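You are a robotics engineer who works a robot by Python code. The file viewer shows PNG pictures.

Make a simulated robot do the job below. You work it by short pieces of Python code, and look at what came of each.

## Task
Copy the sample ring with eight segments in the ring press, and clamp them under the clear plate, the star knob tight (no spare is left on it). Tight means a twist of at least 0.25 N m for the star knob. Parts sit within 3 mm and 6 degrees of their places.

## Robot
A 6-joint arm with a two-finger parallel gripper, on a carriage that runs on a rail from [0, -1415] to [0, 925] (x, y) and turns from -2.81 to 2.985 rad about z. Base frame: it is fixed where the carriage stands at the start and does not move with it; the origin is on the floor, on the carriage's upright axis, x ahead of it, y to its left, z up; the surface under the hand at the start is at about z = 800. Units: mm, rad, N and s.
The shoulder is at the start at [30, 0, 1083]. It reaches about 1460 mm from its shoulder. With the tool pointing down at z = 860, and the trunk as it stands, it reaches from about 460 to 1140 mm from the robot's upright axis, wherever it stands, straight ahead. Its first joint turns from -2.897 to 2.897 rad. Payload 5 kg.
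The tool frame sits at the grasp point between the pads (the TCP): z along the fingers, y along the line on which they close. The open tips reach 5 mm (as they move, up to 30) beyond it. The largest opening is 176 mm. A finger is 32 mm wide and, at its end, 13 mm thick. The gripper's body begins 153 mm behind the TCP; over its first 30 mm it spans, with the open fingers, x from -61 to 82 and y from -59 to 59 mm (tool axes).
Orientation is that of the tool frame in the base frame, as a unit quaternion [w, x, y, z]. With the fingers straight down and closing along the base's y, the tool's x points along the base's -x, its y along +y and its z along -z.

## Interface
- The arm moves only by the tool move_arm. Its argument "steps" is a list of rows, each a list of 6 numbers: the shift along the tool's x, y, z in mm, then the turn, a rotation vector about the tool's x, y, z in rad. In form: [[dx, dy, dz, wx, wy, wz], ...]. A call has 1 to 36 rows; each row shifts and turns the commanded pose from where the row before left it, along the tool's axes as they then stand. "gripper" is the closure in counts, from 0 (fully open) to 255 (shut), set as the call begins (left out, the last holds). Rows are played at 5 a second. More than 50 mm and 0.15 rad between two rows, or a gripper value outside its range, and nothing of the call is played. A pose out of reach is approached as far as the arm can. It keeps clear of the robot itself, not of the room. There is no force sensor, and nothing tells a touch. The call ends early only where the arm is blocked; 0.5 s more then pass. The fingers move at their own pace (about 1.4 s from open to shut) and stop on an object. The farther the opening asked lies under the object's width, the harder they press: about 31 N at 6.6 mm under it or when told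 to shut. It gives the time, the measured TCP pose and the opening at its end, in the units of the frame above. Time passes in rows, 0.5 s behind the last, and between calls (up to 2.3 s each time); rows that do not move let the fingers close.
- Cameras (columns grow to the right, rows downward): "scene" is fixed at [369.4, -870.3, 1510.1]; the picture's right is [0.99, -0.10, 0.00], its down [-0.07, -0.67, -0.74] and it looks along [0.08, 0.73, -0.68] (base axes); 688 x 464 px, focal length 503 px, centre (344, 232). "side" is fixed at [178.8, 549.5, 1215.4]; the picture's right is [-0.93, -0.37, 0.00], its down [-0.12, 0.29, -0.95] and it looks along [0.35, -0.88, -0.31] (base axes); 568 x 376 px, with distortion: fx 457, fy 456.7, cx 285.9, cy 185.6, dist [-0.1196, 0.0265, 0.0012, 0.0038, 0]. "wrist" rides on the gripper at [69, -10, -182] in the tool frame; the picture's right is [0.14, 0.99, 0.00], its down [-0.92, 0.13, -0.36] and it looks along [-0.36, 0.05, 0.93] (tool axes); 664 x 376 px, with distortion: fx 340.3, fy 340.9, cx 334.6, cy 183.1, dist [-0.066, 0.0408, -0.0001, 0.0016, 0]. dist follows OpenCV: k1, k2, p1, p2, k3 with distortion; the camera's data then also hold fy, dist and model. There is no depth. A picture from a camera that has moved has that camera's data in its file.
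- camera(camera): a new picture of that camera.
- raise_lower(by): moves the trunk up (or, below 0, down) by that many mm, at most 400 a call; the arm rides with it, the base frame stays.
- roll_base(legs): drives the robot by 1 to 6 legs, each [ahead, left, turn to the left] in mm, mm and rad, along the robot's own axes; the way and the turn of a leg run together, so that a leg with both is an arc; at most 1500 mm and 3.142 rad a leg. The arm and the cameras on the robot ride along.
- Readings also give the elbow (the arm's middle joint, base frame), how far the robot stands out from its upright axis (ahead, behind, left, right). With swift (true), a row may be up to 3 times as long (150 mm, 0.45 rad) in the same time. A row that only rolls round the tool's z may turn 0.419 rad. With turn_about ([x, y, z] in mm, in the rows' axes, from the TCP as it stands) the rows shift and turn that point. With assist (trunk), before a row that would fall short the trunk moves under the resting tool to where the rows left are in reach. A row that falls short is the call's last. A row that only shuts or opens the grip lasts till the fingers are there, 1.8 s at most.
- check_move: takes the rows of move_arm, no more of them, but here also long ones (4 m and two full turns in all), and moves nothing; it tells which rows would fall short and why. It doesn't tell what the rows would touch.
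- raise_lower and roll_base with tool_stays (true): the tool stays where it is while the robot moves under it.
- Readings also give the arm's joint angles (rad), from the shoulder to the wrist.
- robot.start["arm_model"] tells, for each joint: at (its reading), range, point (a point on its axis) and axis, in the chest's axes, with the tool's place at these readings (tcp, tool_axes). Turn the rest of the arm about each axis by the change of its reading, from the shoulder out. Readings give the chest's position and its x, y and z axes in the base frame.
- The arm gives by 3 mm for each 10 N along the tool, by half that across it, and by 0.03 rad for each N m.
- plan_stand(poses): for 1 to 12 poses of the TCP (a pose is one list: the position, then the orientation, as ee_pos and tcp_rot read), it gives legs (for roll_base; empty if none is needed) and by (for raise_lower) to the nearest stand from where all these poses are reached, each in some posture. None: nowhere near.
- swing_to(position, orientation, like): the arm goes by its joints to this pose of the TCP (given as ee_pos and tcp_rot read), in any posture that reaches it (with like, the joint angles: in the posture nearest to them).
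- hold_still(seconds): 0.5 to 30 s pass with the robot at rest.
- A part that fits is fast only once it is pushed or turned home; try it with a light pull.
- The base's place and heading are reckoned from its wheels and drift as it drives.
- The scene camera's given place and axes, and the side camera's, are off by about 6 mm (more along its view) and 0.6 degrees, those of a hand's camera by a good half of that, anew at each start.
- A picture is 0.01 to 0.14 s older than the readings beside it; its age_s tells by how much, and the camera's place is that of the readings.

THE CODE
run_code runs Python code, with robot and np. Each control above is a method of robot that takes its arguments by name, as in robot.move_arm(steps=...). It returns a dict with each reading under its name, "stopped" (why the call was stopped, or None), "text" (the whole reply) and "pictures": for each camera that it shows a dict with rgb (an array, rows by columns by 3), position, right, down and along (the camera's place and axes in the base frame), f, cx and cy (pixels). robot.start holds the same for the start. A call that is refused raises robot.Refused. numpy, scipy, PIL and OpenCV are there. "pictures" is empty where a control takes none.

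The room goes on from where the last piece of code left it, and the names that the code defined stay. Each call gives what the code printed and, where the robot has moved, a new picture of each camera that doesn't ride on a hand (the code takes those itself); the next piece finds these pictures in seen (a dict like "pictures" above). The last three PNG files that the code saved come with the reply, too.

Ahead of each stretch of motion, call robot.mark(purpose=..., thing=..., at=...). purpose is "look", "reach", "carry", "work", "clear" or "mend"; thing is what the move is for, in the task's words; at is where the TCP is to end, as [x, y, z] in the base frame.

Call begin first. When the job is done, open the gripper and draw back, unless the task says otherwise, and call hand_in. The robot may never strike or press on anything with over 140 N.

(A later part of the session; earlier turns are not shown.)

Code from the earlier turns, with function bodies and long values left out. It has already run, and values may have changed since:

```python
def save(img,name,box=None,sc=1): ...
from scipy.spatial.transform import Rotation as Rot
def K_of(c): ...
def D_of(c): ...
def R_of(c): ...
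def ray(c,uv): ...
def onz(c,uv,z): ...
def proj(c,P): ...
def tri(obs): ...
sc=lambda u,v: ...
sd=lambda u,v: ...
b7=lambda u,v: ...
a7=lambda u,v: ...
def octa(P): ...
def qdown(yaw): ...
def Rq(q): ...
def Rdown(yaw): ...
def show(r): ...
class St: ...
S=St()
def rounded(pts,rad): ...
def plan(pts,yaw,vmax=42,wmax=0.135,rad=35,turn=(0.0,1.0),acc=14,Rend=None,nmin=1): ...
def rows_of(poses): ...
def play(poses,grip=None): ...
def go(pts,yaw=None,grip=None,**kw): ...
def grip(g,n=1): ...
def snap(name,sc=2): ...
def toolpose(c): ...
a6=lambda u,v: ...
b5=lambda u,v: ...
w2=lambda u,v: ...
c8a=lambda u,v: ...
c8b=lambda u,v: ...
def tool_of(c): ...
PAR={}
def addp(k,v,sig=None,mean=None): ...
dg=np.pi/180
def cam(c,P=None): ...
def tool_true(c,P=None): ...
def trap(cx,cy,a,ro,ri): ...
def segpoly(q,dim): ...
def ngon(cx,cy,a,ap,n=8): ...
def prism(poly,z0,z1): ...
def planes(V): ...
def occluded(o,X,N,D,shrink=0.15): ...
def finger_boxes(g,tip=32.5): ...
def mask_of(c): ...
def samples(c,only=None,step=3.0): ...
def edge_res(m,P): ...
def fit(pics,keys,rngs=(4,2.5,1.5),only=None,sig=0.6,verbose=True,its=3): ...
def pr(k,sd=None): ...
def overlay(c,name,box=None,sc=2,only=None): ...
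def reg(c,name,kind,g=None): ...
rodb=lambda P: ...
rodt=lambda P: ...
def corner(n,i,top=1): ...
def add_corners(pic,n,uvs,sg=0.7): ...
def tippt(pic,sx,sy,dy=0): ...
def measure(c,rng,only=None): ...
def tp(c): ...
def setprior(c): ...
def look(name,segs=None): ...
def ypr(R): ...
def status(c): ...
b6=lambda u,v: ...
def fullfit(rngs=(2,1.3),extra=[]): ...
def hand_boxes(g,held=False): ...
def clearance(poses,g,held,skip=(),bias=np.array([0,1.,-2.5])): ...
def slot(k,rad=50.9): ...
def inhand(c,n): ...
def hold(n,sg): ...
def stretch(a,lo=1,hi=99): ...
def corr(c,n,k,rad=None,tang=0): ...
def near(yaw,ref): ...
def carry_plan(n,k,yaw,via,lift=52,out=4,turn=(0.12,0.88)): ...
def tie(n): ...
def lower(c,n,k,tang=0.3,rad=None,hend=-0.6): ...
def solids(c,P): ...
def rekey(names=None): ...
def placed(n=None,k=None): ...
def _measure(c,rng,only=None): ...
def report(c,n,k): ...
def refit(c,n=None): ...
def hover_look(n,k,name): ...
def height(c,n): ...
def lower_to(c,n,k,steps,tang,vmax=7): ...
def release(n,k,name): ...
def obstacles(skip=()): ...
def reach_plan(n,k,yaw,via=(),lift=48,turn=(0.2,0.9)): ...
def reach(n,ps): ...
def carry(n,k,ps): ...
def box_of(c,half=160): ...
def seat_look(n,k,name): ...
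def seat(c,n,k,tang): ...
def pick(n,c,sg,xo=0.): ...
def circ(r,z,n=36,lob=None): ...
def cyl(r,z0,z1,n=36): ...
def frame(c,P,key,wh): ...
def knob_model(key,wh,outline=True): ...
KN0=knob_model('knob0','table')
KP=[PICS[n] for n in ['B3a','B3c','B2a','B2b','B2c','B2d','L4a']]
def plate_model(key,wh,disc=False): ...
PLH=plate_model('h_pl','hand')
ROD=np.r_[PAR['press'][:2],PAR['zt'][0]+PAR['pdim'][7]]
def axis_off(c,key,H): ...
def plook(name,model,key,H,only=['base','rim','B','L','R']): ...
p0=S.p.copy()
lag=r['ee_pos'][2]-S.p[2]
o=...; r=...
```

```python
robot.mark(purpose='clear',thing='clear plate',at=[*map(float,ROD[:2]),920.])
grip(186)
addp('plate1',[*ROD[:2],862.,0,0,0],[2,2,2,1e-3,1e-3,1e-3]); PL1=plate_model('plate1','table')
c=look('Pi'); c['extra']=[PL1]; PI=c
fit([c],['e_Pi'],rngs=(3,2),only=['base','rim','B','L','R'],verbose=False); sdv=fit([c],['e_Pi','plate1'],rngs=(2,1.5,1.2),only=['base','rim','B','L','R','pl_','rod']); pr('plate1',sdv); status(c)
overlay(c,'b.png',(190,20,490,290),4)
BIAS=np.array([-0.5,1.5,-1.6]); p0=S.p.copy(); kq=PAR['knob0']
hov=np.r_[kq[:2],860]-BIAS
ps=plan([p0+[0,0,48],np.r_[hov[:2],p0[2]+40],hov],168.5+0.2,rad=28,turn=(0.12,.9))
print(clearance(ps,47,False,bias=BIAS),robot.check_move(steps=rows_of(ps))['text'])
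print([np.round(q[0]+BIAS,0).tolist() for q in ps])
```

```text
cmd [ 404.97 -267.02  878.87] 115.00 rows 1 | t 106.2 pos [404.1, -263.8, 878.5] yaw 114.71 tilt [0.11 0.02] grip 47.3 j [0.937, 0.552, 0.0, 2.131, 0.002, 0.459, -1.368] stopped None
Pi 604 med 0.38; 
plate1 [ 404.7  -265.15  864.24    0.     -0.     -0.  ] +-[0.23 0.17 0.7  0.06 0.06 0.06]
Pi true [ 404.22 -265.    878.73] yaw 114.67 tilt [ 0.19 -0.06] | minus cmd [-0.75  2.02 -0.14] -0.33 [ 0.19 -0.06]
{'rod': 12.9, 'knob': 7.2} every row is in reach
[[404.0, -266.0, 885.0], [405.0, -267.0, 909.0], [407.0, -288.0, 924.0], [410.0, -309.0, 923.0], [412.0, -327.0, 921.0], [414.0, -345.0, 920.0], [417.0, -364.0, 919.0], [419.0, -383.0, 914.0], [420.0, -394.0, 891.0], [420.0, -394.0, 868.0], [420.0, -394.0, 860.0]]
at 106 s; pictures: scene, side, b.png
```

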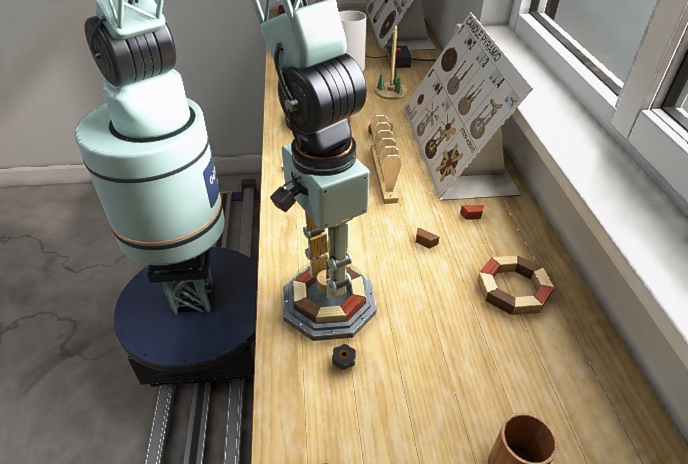

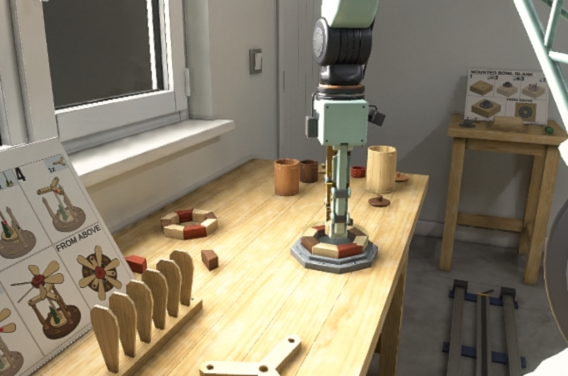

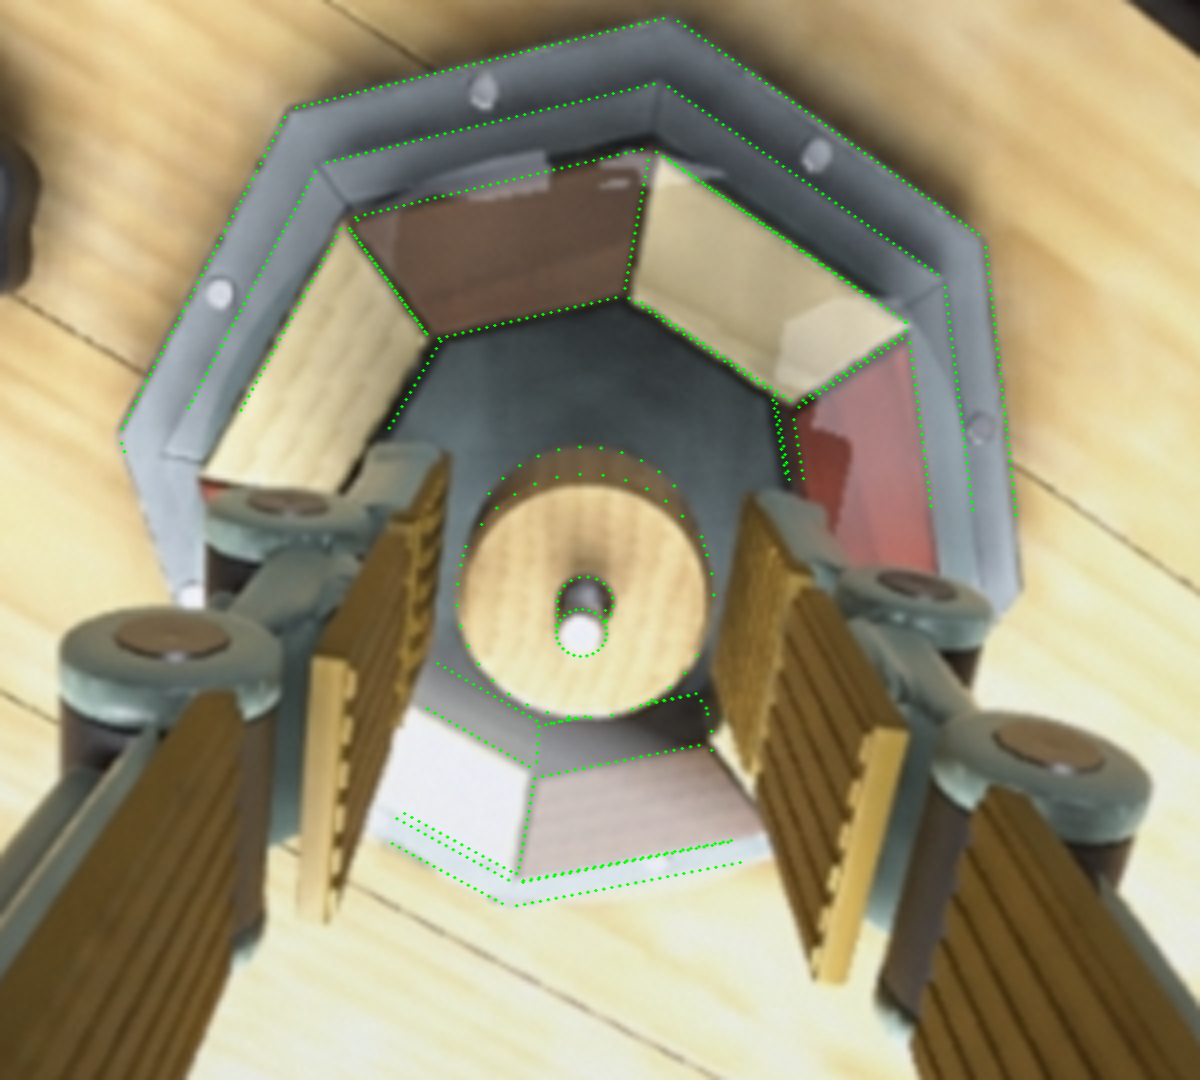

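```python
robot.mark(purpose='reach',thing='star knob',at=[*map(float,kq[:2]),838.])
play(ps)
c=look('Ka'); c['extra']=[KN0]
fit([c],['e_Ka'],rngs=(3,2),verbose=False)
sdv=fit(KP+[c],['kn','knob0','e_Ka'],rngs=(2,1.5,1.2),only=['kn_','base','rim']); pr('kn',sdv); pr('knob0',sdv); status(c)
overlay(c,'a.png')
sd2=reg(dict(robot.camera(camera='side')['pictures']['side']),'SD2','side'); sd2['extra']=[PL1]
PAR['plate1'][:3]=[*ROD[:2],862]
sdv=fit([sd2],['plate1'],rngs=(1.5,1.2),only=['pl_']); pr('plate1',sdv)
overlay(sd2,'b.png',(280,205,390,280),12);
```

```text
cmd [ 420.81 -395.64  861.6 ] 168.70 rows 11 | t 108.9 pos [419.3, -394.3, 859.1] yaw 168.23 tilt [-0.22  0.27] grip 47.3 j [1.023, 0.688, 0.0, 1.864, 0.0, 0.597, -2.388] stopped None
B3a 367 med 0.12; B3c 374 med 0.14; B2a 330 med 0.29; B2b 470 med 0.15; B2c 448 med 0.17; B2d 422 med 0.27; L4a 360 med 0.14; Ka 272 med 0.12; 
kn [ 8.99  4.05 19.41  1.31  2.  ] +-[0.03 0.04 0.04 0.04 0.13]
knob0 [ 420.28 -394.14  819.7     0.      0.     18.52] +-[0.05 0.03 0.08 0.06 0.06 0.32]
Ka true [ 419.81 -394.78  858.12] yaw 168.40 tilt [-0.15  0.19] | minus cmd [-1.    0.87 -3.48] -0.30 [-0.15  0.19]
SD2 65 med 0.19; 
plate1 [ 405.25 -265.08  862.     -0.      0.     -0.  ] +-[0.57 1.74 0.8  0.06 0.06 0.06]
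at 109 s; pictures: scene, side, a.png, b.png
```

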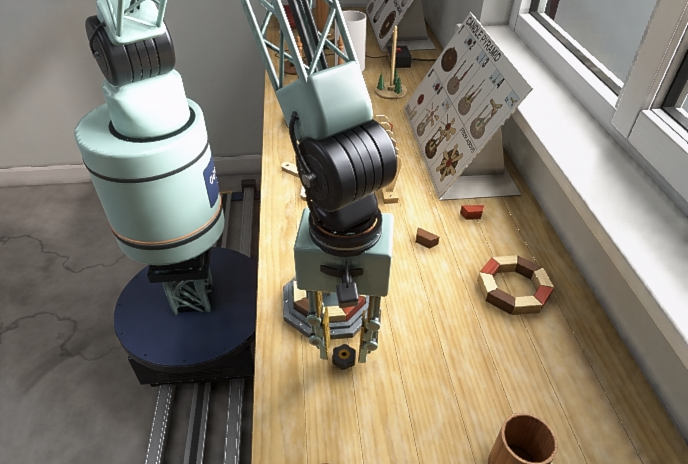

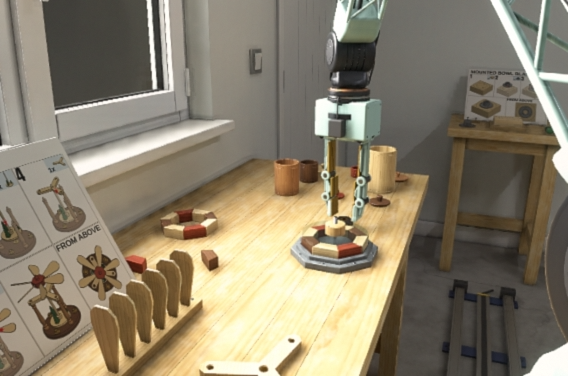

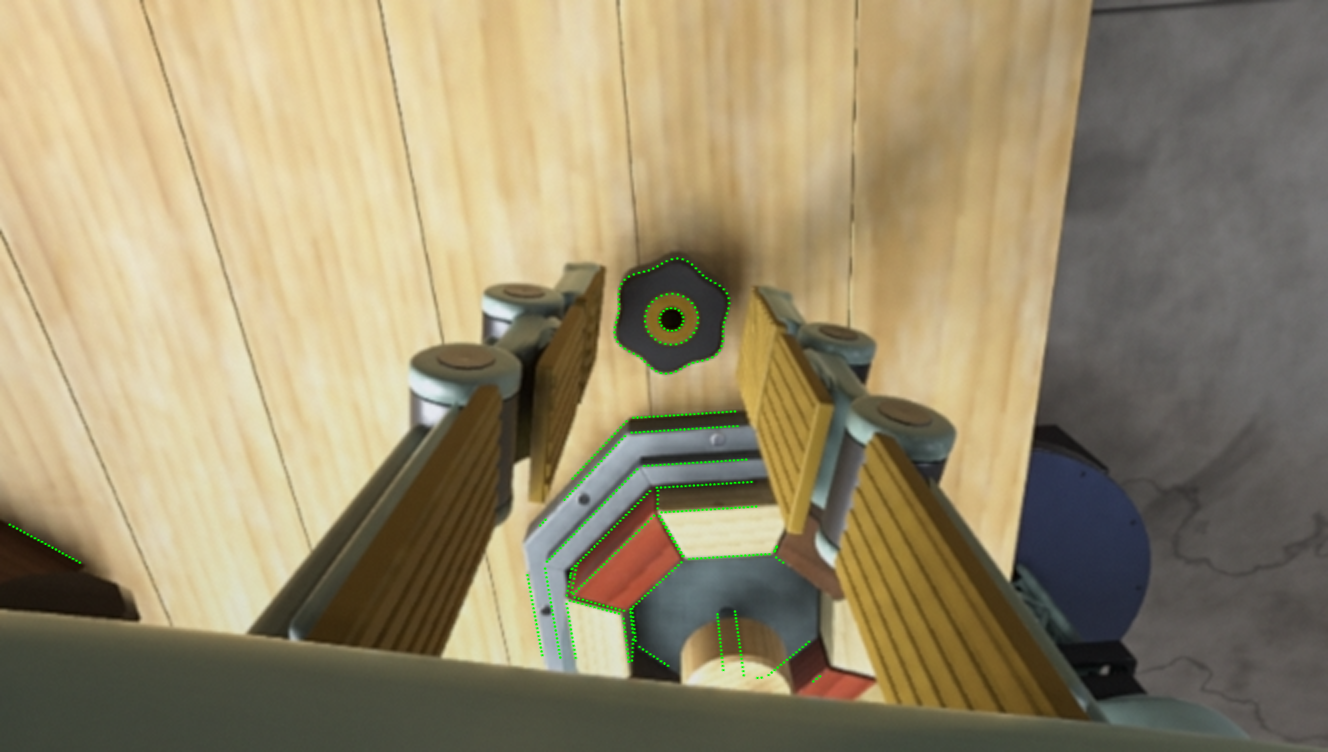

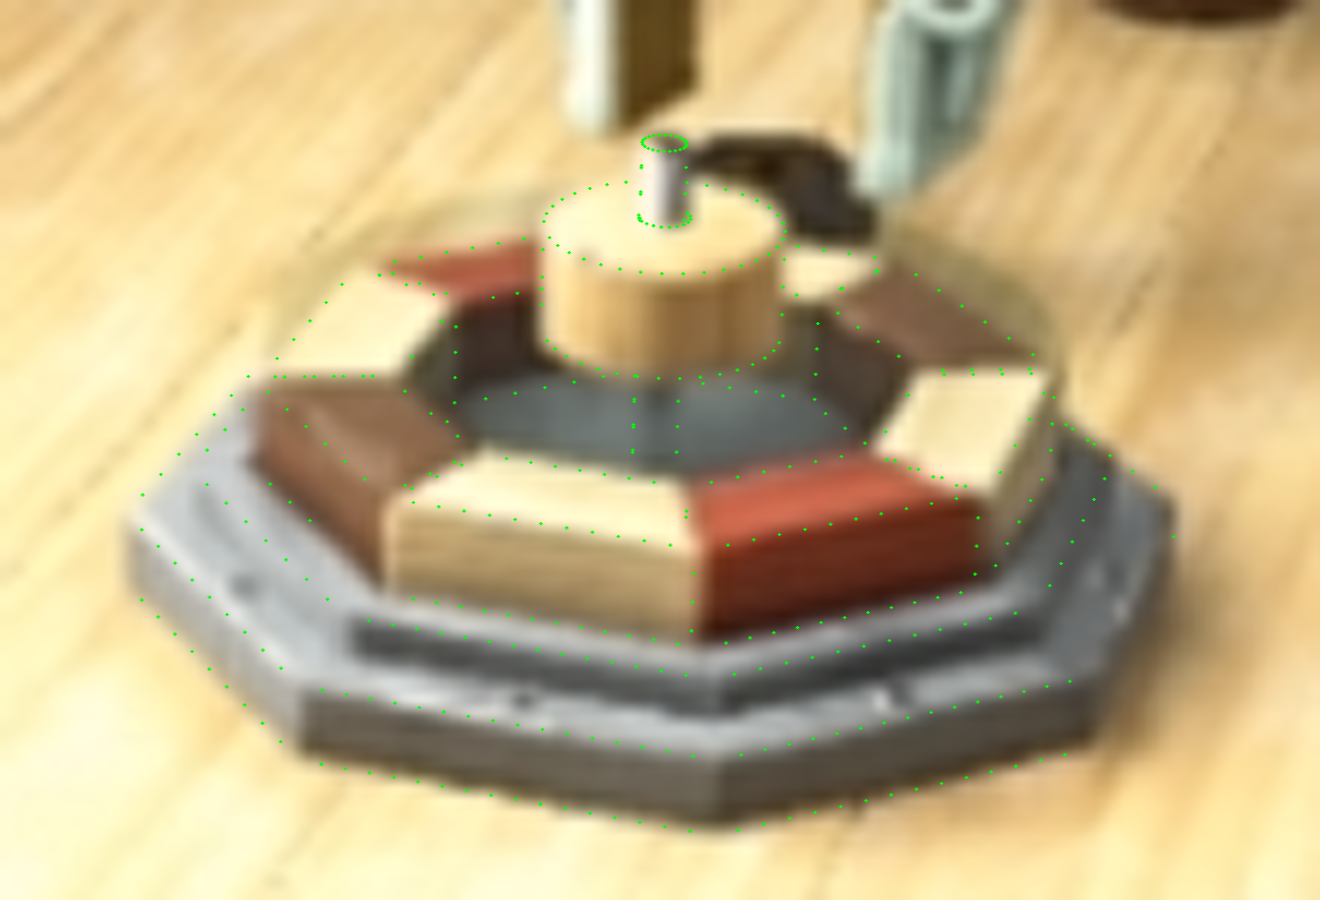

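```python
p,R=tool_true(c); p0=S.p.copy()
d=np.r_[PAR['knob0'][:2]-p[:2]+[-0.15,-0.2],837.3-p[2]-0.5]; print(d)
go([p0+[d[0],d[1],-6],p0+d],168.8,vmax=12,rad=3)
grip(222)
g=look('Kc')
# lobe 0 lies at 18.5 deg in the base frame; in the flipped tool frame:
fit([g],['e_Kc'],rngs=(3,2),only=['base','rim','B','L','R'],verbose=False); p,R=tool_true(g)
Qk=Rot.from_rotvec([0,0,18.5*dg]).as_matrix(); rv=Rot.from_matrix(R.T@Qk@np.diag([1,-1,-1.])).as_rotvec(); print(np.degrees(rv))
def knob_hand(c,P,key='h_kn'):
    p,R=tool_true(c,P); v=P[key]; o=p+R@v[:3]; Q=R@Rot.from_rotvec(v[3:]).as_matrix()@np.diag([1,-1,-1.]); d=P['kn']
    m={'kn_brass':(circ(d[0],0,30),'top'),'kn_hole':(circ(d[1],0,18),'top'),'kn_out':(circ(d[2],-d[4],72,(d[3],0)),'top')}
    return {k:(V@Q.T+o,kd) for k,(V,kd) in m.items()}
ZK=p[2]; addp('h_kn',[0,0,ZK-PAR['knob0'][2],0,0,0],[2,.5,.5,.3*dg,.3*dg,2*dg]); g['extra']=[knob_hand]
fit([g],['e_Kc','h_kn'],rngs=(2.5,1.5,1.2),only=['kn_','base','rim','B','L','R']); status(g); pr('h_kn')
overlay(g,'a.png',(260,90,420,230),7);
```

```text
[  0.32   0.44 -21.32]
cmd [ 421.13 -395.21  840.28] 168.80 rows 3 | t 109.8 pos [419.5, -393.6, 837.6] yaw 168.23 tilt [-0.22  0.27] grip 47.3 j [1.021, 0.712, 0.0, 1.873, -0.002, 0.562, -2.384] stopped None
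cmd [ 421.13 -395.21  840.28] 168.80 rows 1 | t 110.4 pos [419.5, -393.5, 837.9] yaw 168.55 tilt [-0.23  0.1 ] grip 40.2 j [1.021, 0.71, 0.0, 1.873, 0.0, 0.562, -2.389] stopped None
[  -0.14    0.26 -119.8 ]
Kc 337 med 0.18; 
Kc true [ 419.96 -394.22  838.38] yaw 168.69 tilt [-0.1   0.22] | minus cmd [-1.16  0.99 -1.9 ] -0.11 [-0.1   0.22]
h_kn [ 0.34 -0.06 18.65 -0.   -0.05  0.26]
at 110 s; pictures: scene, side, a.png
```

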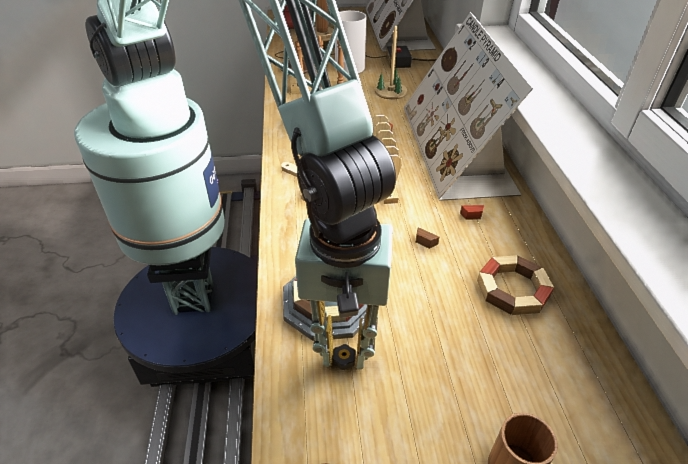

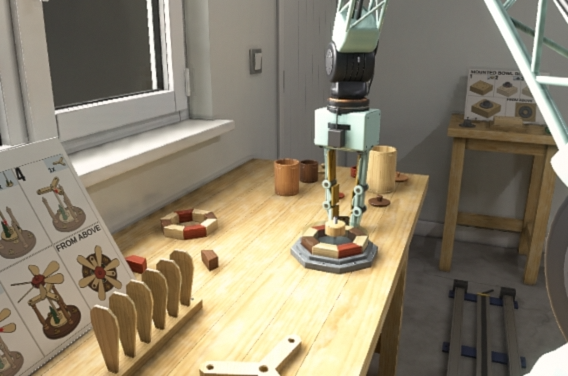

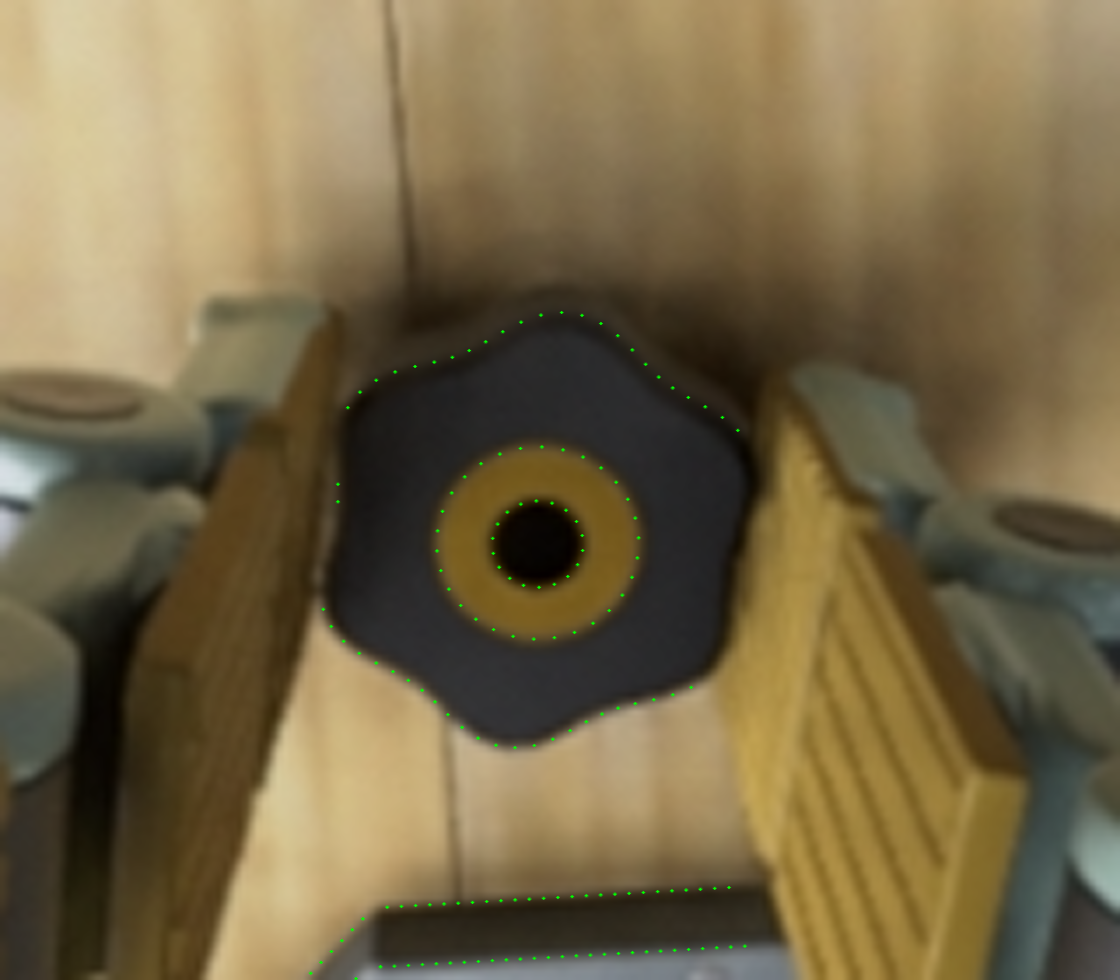

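```python
BIAS=np.array([-0.3,1.7,-1.2]); p0=S.p.copy()
tgt=np.r_[ROD[:2],ZK+79.3+8]-BIAS
ps=plan([p0+[0,8,106],tgt+[0,0,17],tgt],202,rad=30,turn=(0.1,.85),vmax=36)
print([np.round(q[0]+BIAS-[0,0,ZK],0).tolist() for q in ps]); print(robot.check_move(steps=rows_of(ps))['text'])
robot.mark(purpose='carry',thing='star knob',at=[*map(float,ROD[:2]),float(ZK+75)])
play(ps)
c=look('Kd'); c['extra']=[knob_hand]
fit([c],['e_Kd'],rngs=(3,2),only=['base','rim','B','L','R'],verbose=False); fit([c,g],['e_Kd','e_Kc','h_kn'],rngs=(2,1.5,1.2),only=['kn_','base','rim','B','L','R']); status(c); pr('h_kn')
axis_off(c,'h_kn',24)
overlay(c,'a.png',(190,20,490,290),4);
```

```text
[[421.0, -393.0, 7.0], [421.0, -392.0, 25.0], [421.0, -389.0, 56.0], [421.0, -386.0, 86.0], [419.0, -368.0, 105.0], [415.0, -340.0, 106.0], [411.0, -309.0, 105.0], [407.0, -279.0, 103.0], [406.0, -265.0, 93.0], [406.0, -265.0, 87.0]]
every row is in reach
cmd [ 406.01 -266.94  927.  ] 202.00 rows 10 | t 112.9 pos [407.1, -264.8, 924.6] yaw -158.14 tilt [-0.03  0.57] grip 40.2 j [0.934, 0.492, 0.0, 2.094, 0.003, 0.562, -2.883] stopped None
Kd 575 med 0.21; Kc 337 med 0.18; 
Kd true [ 406.25 -265.3   924.91] yaw -158.24 tilt [-0.1   0.35] | minus cmd [ 0.24  1.64 -2.09] -0.24 [-0.1   0.35]
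h_kn [ 0.38 -0.06 18.53 -0.03 -0.07  0.27] 
bottom - rod top [ 0.64 -0.11  7.36] top [ 0.7  -0.28 31.36] lean [ 0.16 -0.4 ]
at 113 s; pictures: scene, side, a.png
```

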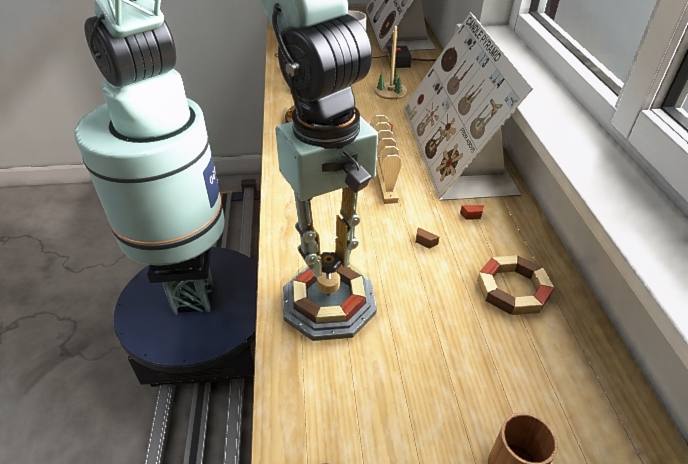

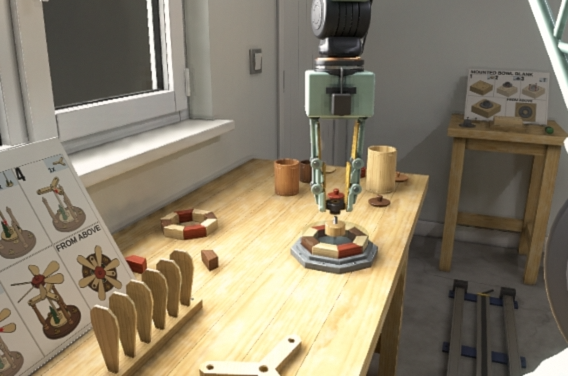

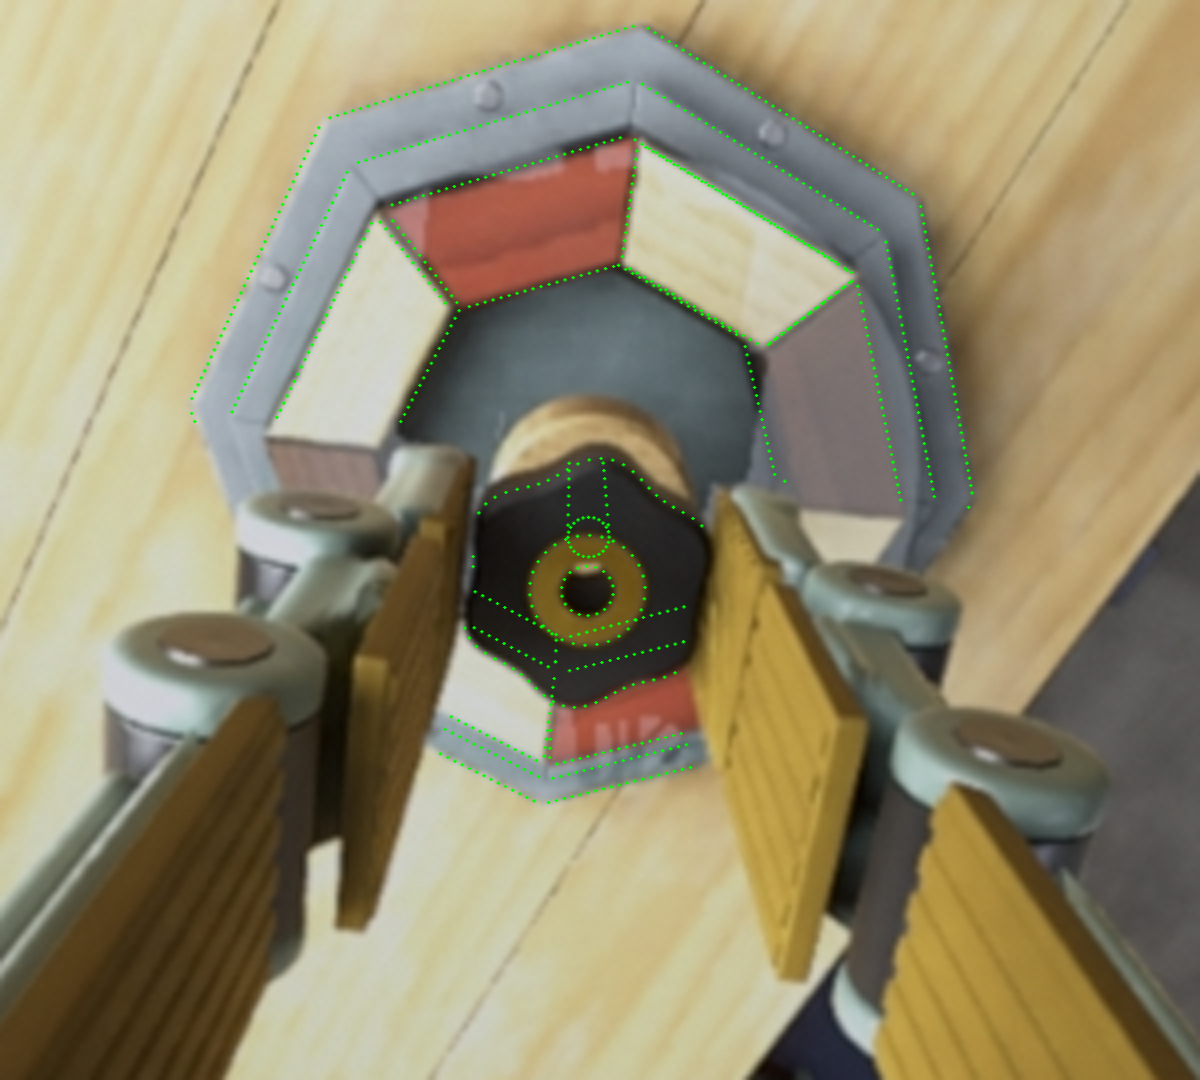

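```python
p0=S.p.copy()
r=go([p0+[-0.8,0.05,-4],p0+[-0.8,0.05,-11.5]],vmax=4,rad=1)
c,o=plook('Ke',knob_hand,'h_kn',24)
```

```text
cmd [ 405.21 -266.89  915.5 ] 202.00 rows 4 | t 114.2 pos [405.9, -266.0, 913.6] yaw -158.14 tilt [-0.16  0.38] grip 40.2 j [0.935, 0.506, 0.0, 2.103, 0.002, 0.539, -2.883] stopped None
Ke true [ 405.   -265.36  913.76] yaw -158.23 tilt [-0.13  0.25] | minus cmd [-0.21  1.53 -1.74] -0.23 [-0.13  0.25]
bottom - rod top [-0.63 -0.24 -3.78] top [-0.56 -0.37 20.22] lean [ 0.18 -0.31]
at 114 s; pictures: scene, side, a.png
```

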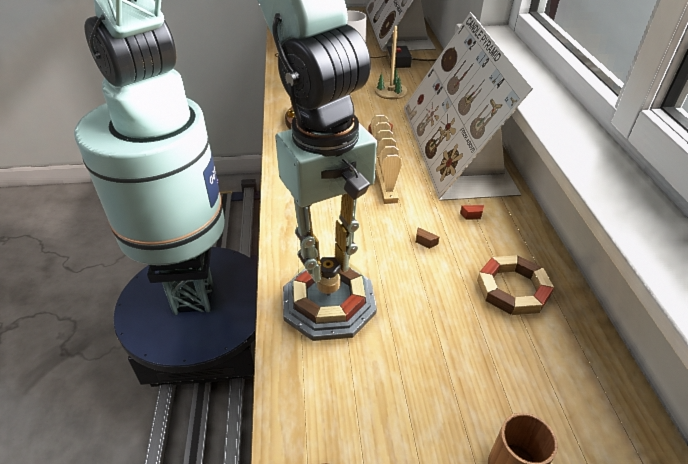

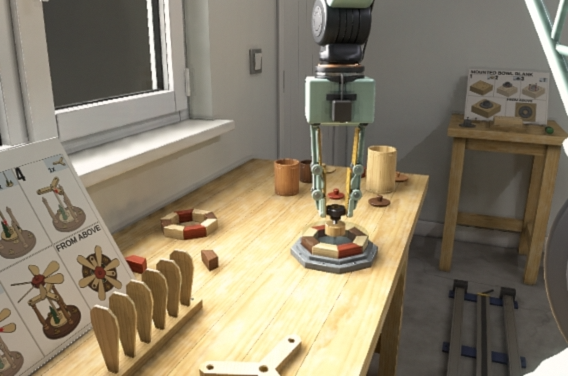

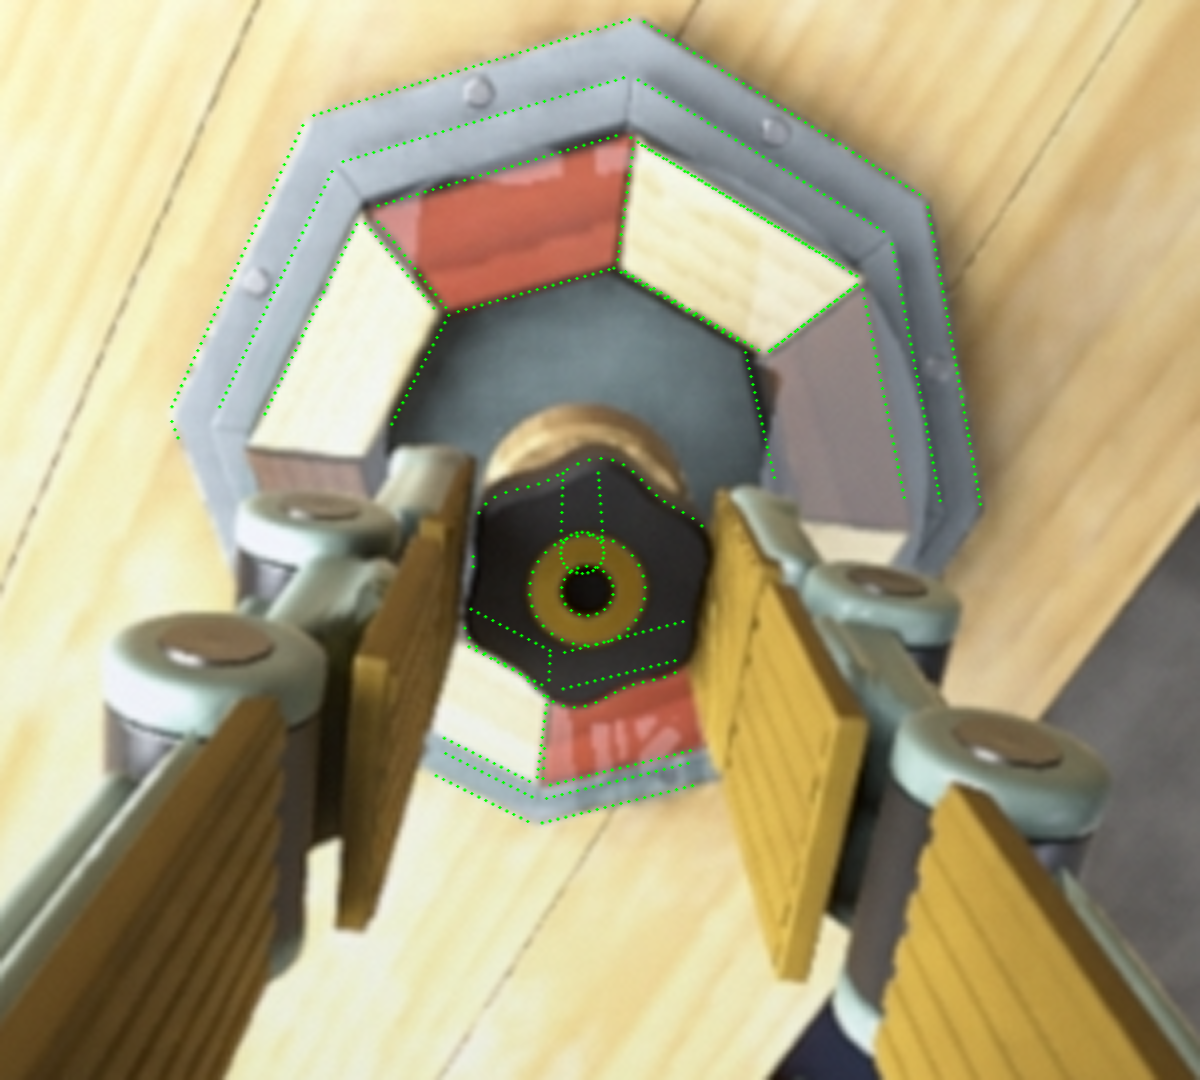

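```python
r=go([S.p+[0.35,0.15,-5]],vmax=3)
c,o=plook('Kf',knob_hand,'h_kn',24)
```

```text
cmd [ 405.56 -266.74  910.5 ] 202.00 rows 2 | t 114.9 pos [405.9, -264.4, 909.1] yaw -158.24 tilt [-0.38  0.26] grip 40.2 j [0.934, 0.513, 0.0, 2.107, -0.003, 0.531, -2.878] stopped None
Kf true [ 404.9  -264.8   908.93] yaw -158.24 tilt [-0.28  0.21] | minus cmd [-0.65  1.94 -1.57] -0.24 [-0.28  0.21]
bottom - rod top [-0.84  0.28 -8.61] top [-0.7   0.17 15.39] lean [ 0.33 -0.26]
at 115 s; pictures: scene, side, a.png
```

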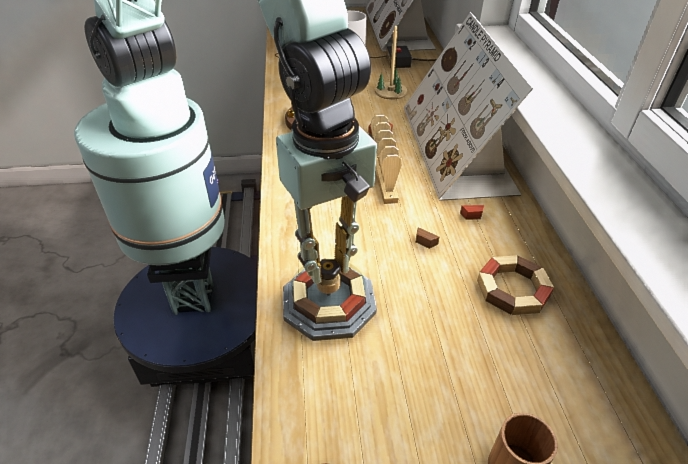

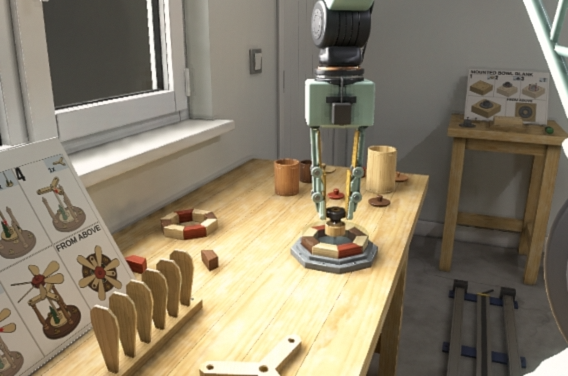

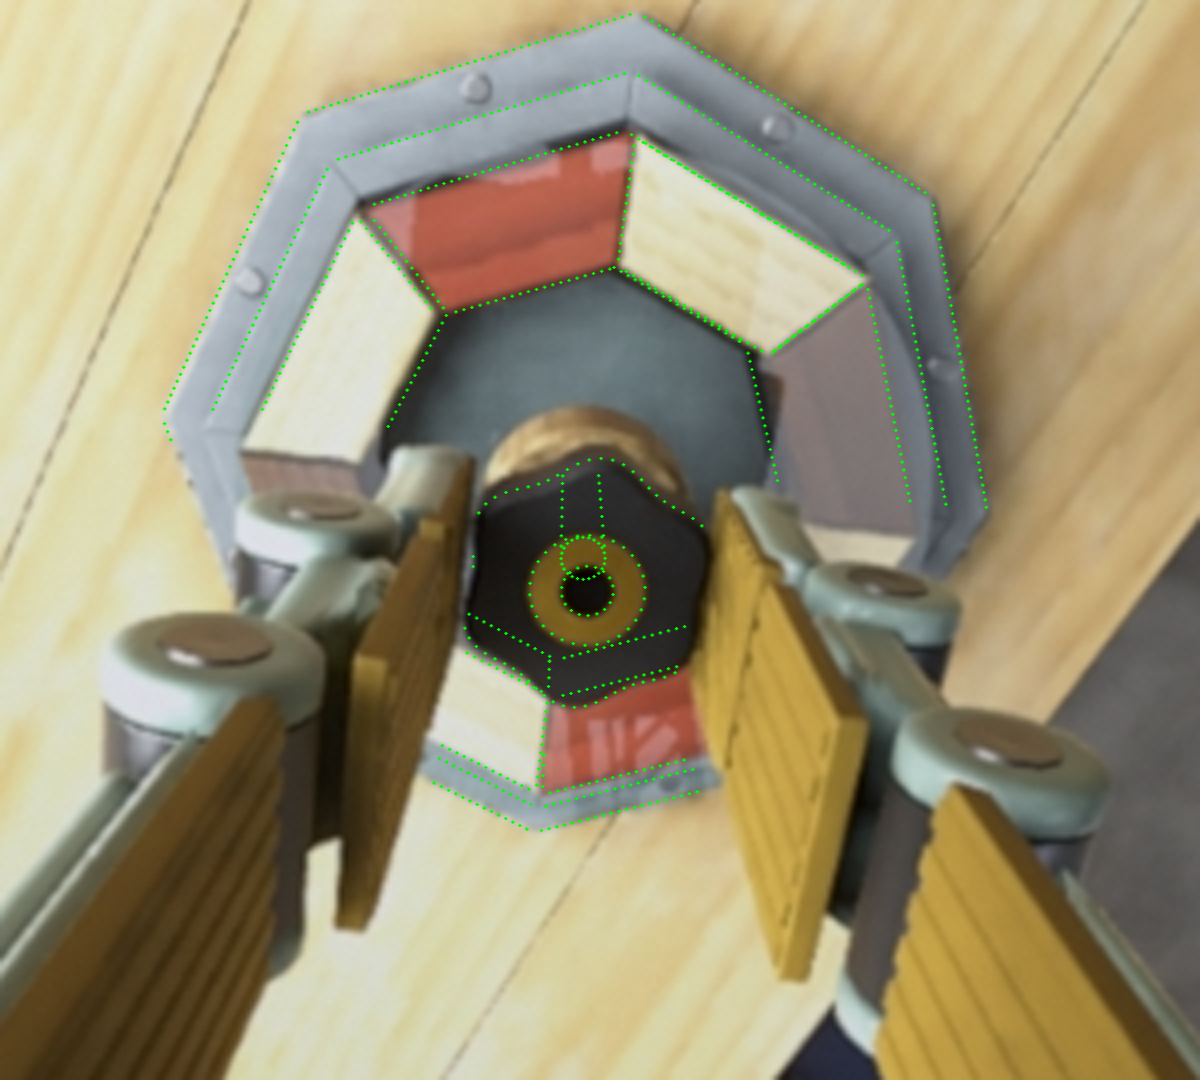

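```python
r=go([S.p+[0,0,-3.5]],vmax=3)
c,o=plook('Kg',knob_hand,'h_kn',24)
im=robot.camera(camera='side')['pictures']['side']; save(im['rgb'],'b.png',(305,190,365,245),18)
```

```text
cmd [ 405.56 -266.74  907.  ] 202.00 rows 2 | t 115.4 pos [405.9, -264.5, 909.1] yaw -158.24 tilt [-0.22  0.29] grip 40.2 j [0.935, 0.515, 0.0, 2.105, 0.0, 0.532, -2.883] stopped None
Kg true [ 404.86 -264.91  908.88] yaw -158.24 tilt [-0.25  0.3 ] | minus cmd [-0.7   1.83  1.88] -0.24 [-0.25  0.3 ]
bottom - rod top [-0.86  0.24 -8.66] top [-0.73  0.1  15.34] lean [ 0.3  -0.35]
at 115 s; pictures: scene, side, a.png, b.png
```

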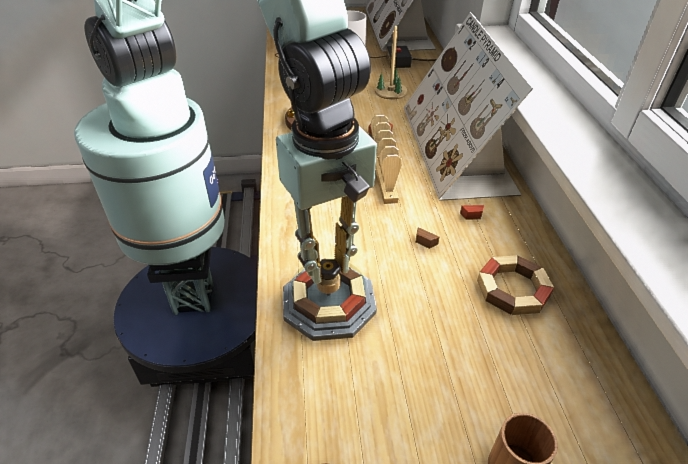

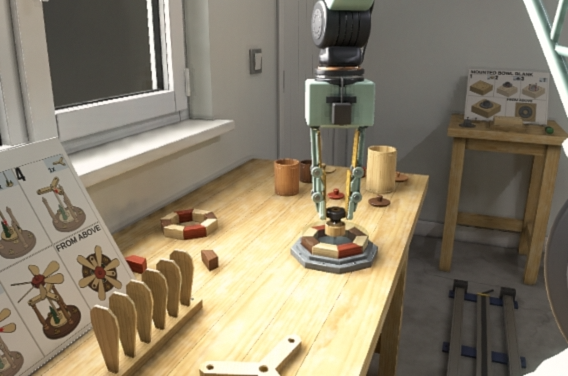

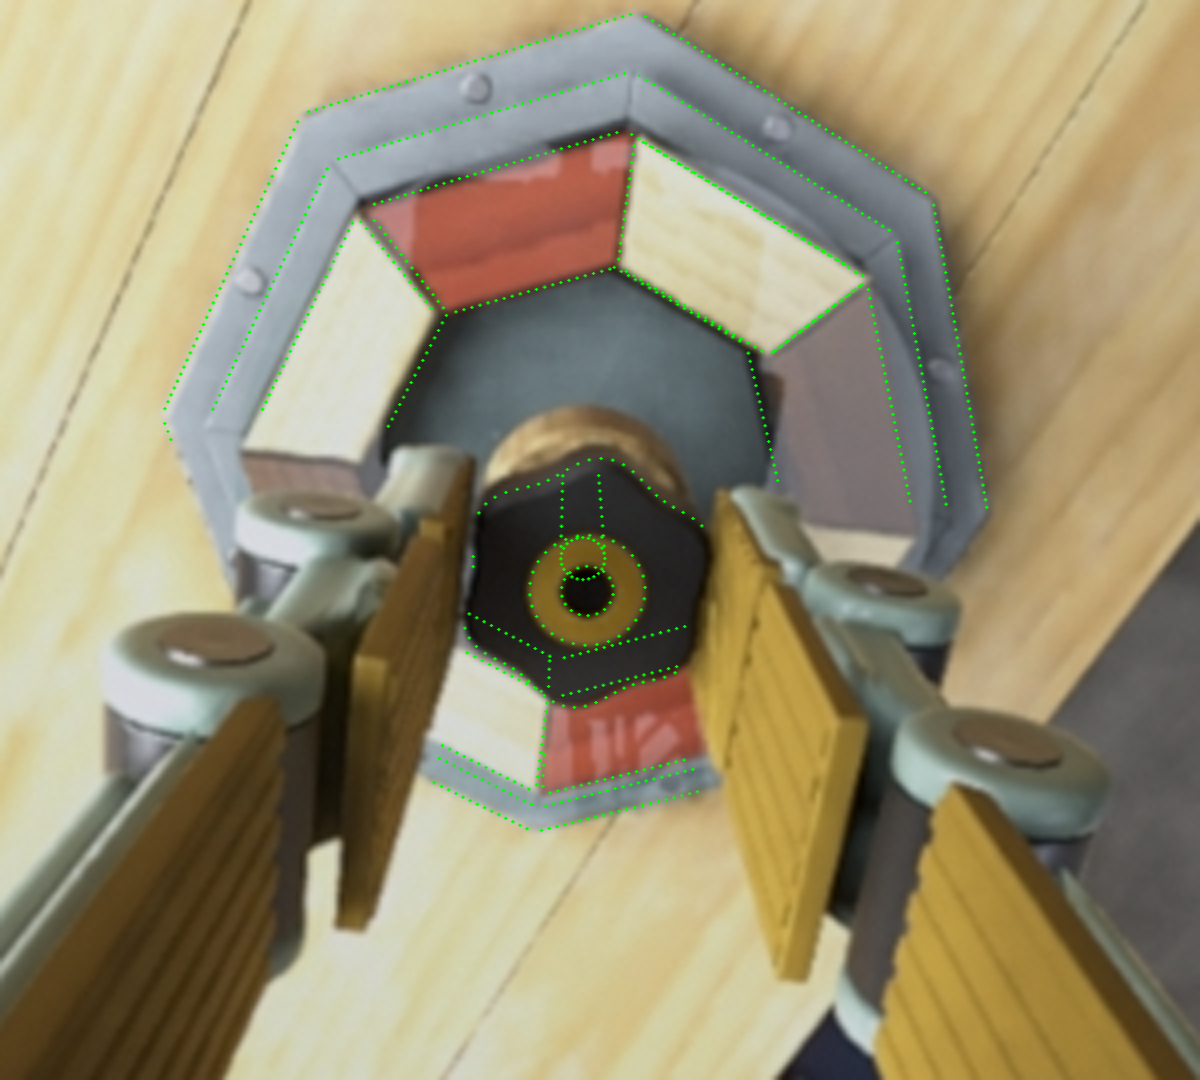

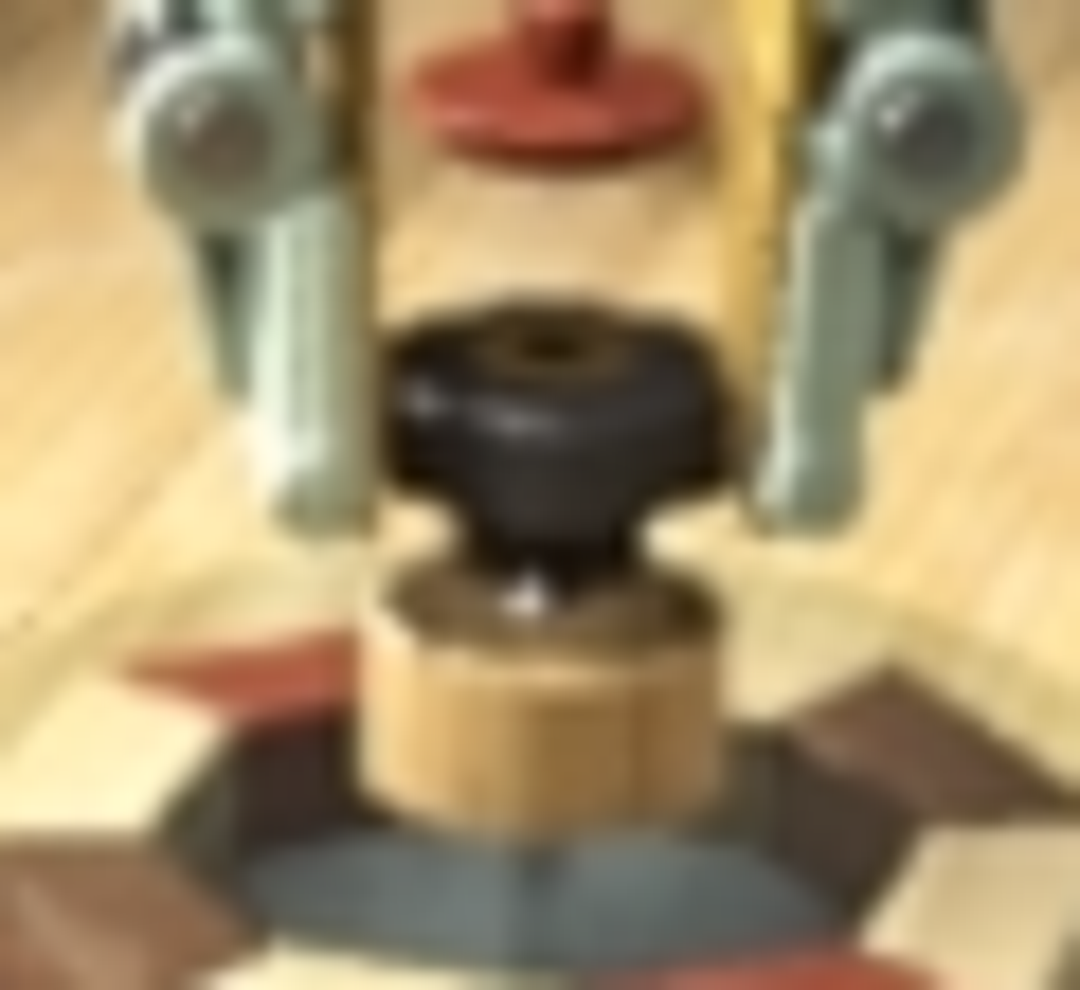

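```python
def roll(deg,step=0.25,grip=None):
    n=int(np.ceil(abs(deg)*dg/step))+1; w=np.ones(n); w[0]=w[-1]=0.5
    if n<=2: w=np.ones(n)
    a=np.cumsum(w/w.sum())*deg*dg
    poses=[(S.p,S.R@Rot.from_rotvec([0,0,x]).as_matrix(),S.yaw-x) for x in a]
    p,R=S.p,S.R; rows=[[0,0,0,0,0,float(x)] for x in np.diff(np.r_[0,a])]
    r=robot.move_arm(steps=rows,**({} if grip is None else dict(gripper=grip))); S.p,S.R,S.yaw=poses[-1]; S.r=r
    if r['stopped']: print('STOPPED',r['text'])
    print('cmd',S.p,'%.2f'%np.degrees(S.yaw),'rows',n,end=' | '); show(r); return r
KN=[0]
def klook():
    KN[0]+=1; c=look('K%d'%KN[0]); k='h_kn%d'%KN[0]; prev=PAR.get('h_kn%d'%(KN[0]-1),PAR['h_kn'])
    addp(k,prev.copy(),[1,.5,.7,.3*dg,.3*dg,10*dg]); c['extra']=[lambda c,P,k=k:knob_hand(c,P,k)]
    fit([c],['e_'+c['name'],k],rngs=(3,2,1.3),only=['kn_','base','rim','B','L','R'],verbose=False); status(c); pr(k); axis_off(c,k,24)
    overlay(c,'a.png',(190,20,490,290),4,only=['kn_','base','rim']); return c
robot.mark(purpose='work',thing='star knob',at=[*map(float,ROD[:2]),904.5])
roll(120)
c=klook()
```

```text
cmd [ 405.56 -266.74  907.  ] 82.00 rows 10 | t 117.8 pos [406.1, -265.1, 908.4] yaw 81.98 tilt [ 0.11 -0.01] grip 40.2 j [0.934, 0.513, 0.0, 2.11, 0.002, 0.52, -0.794] stopped None
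K1 true [ 405.93 -264.91  907.71] yaw 81.99 tilt [0.01 0.01] | minus cmd [0.37 1.83 0.71] -0.01 [0.01 0.01]
h_kn1 [ 0.46 -0.2  17.85 -0.03 -0.2   0.41] 
bottom - rod top [-0.17  0.21 -9.15] top [-0.25  0.21 14.85] lean [-0.21 -0.01]
at 118 s; pictures: scene, side, a.png
```

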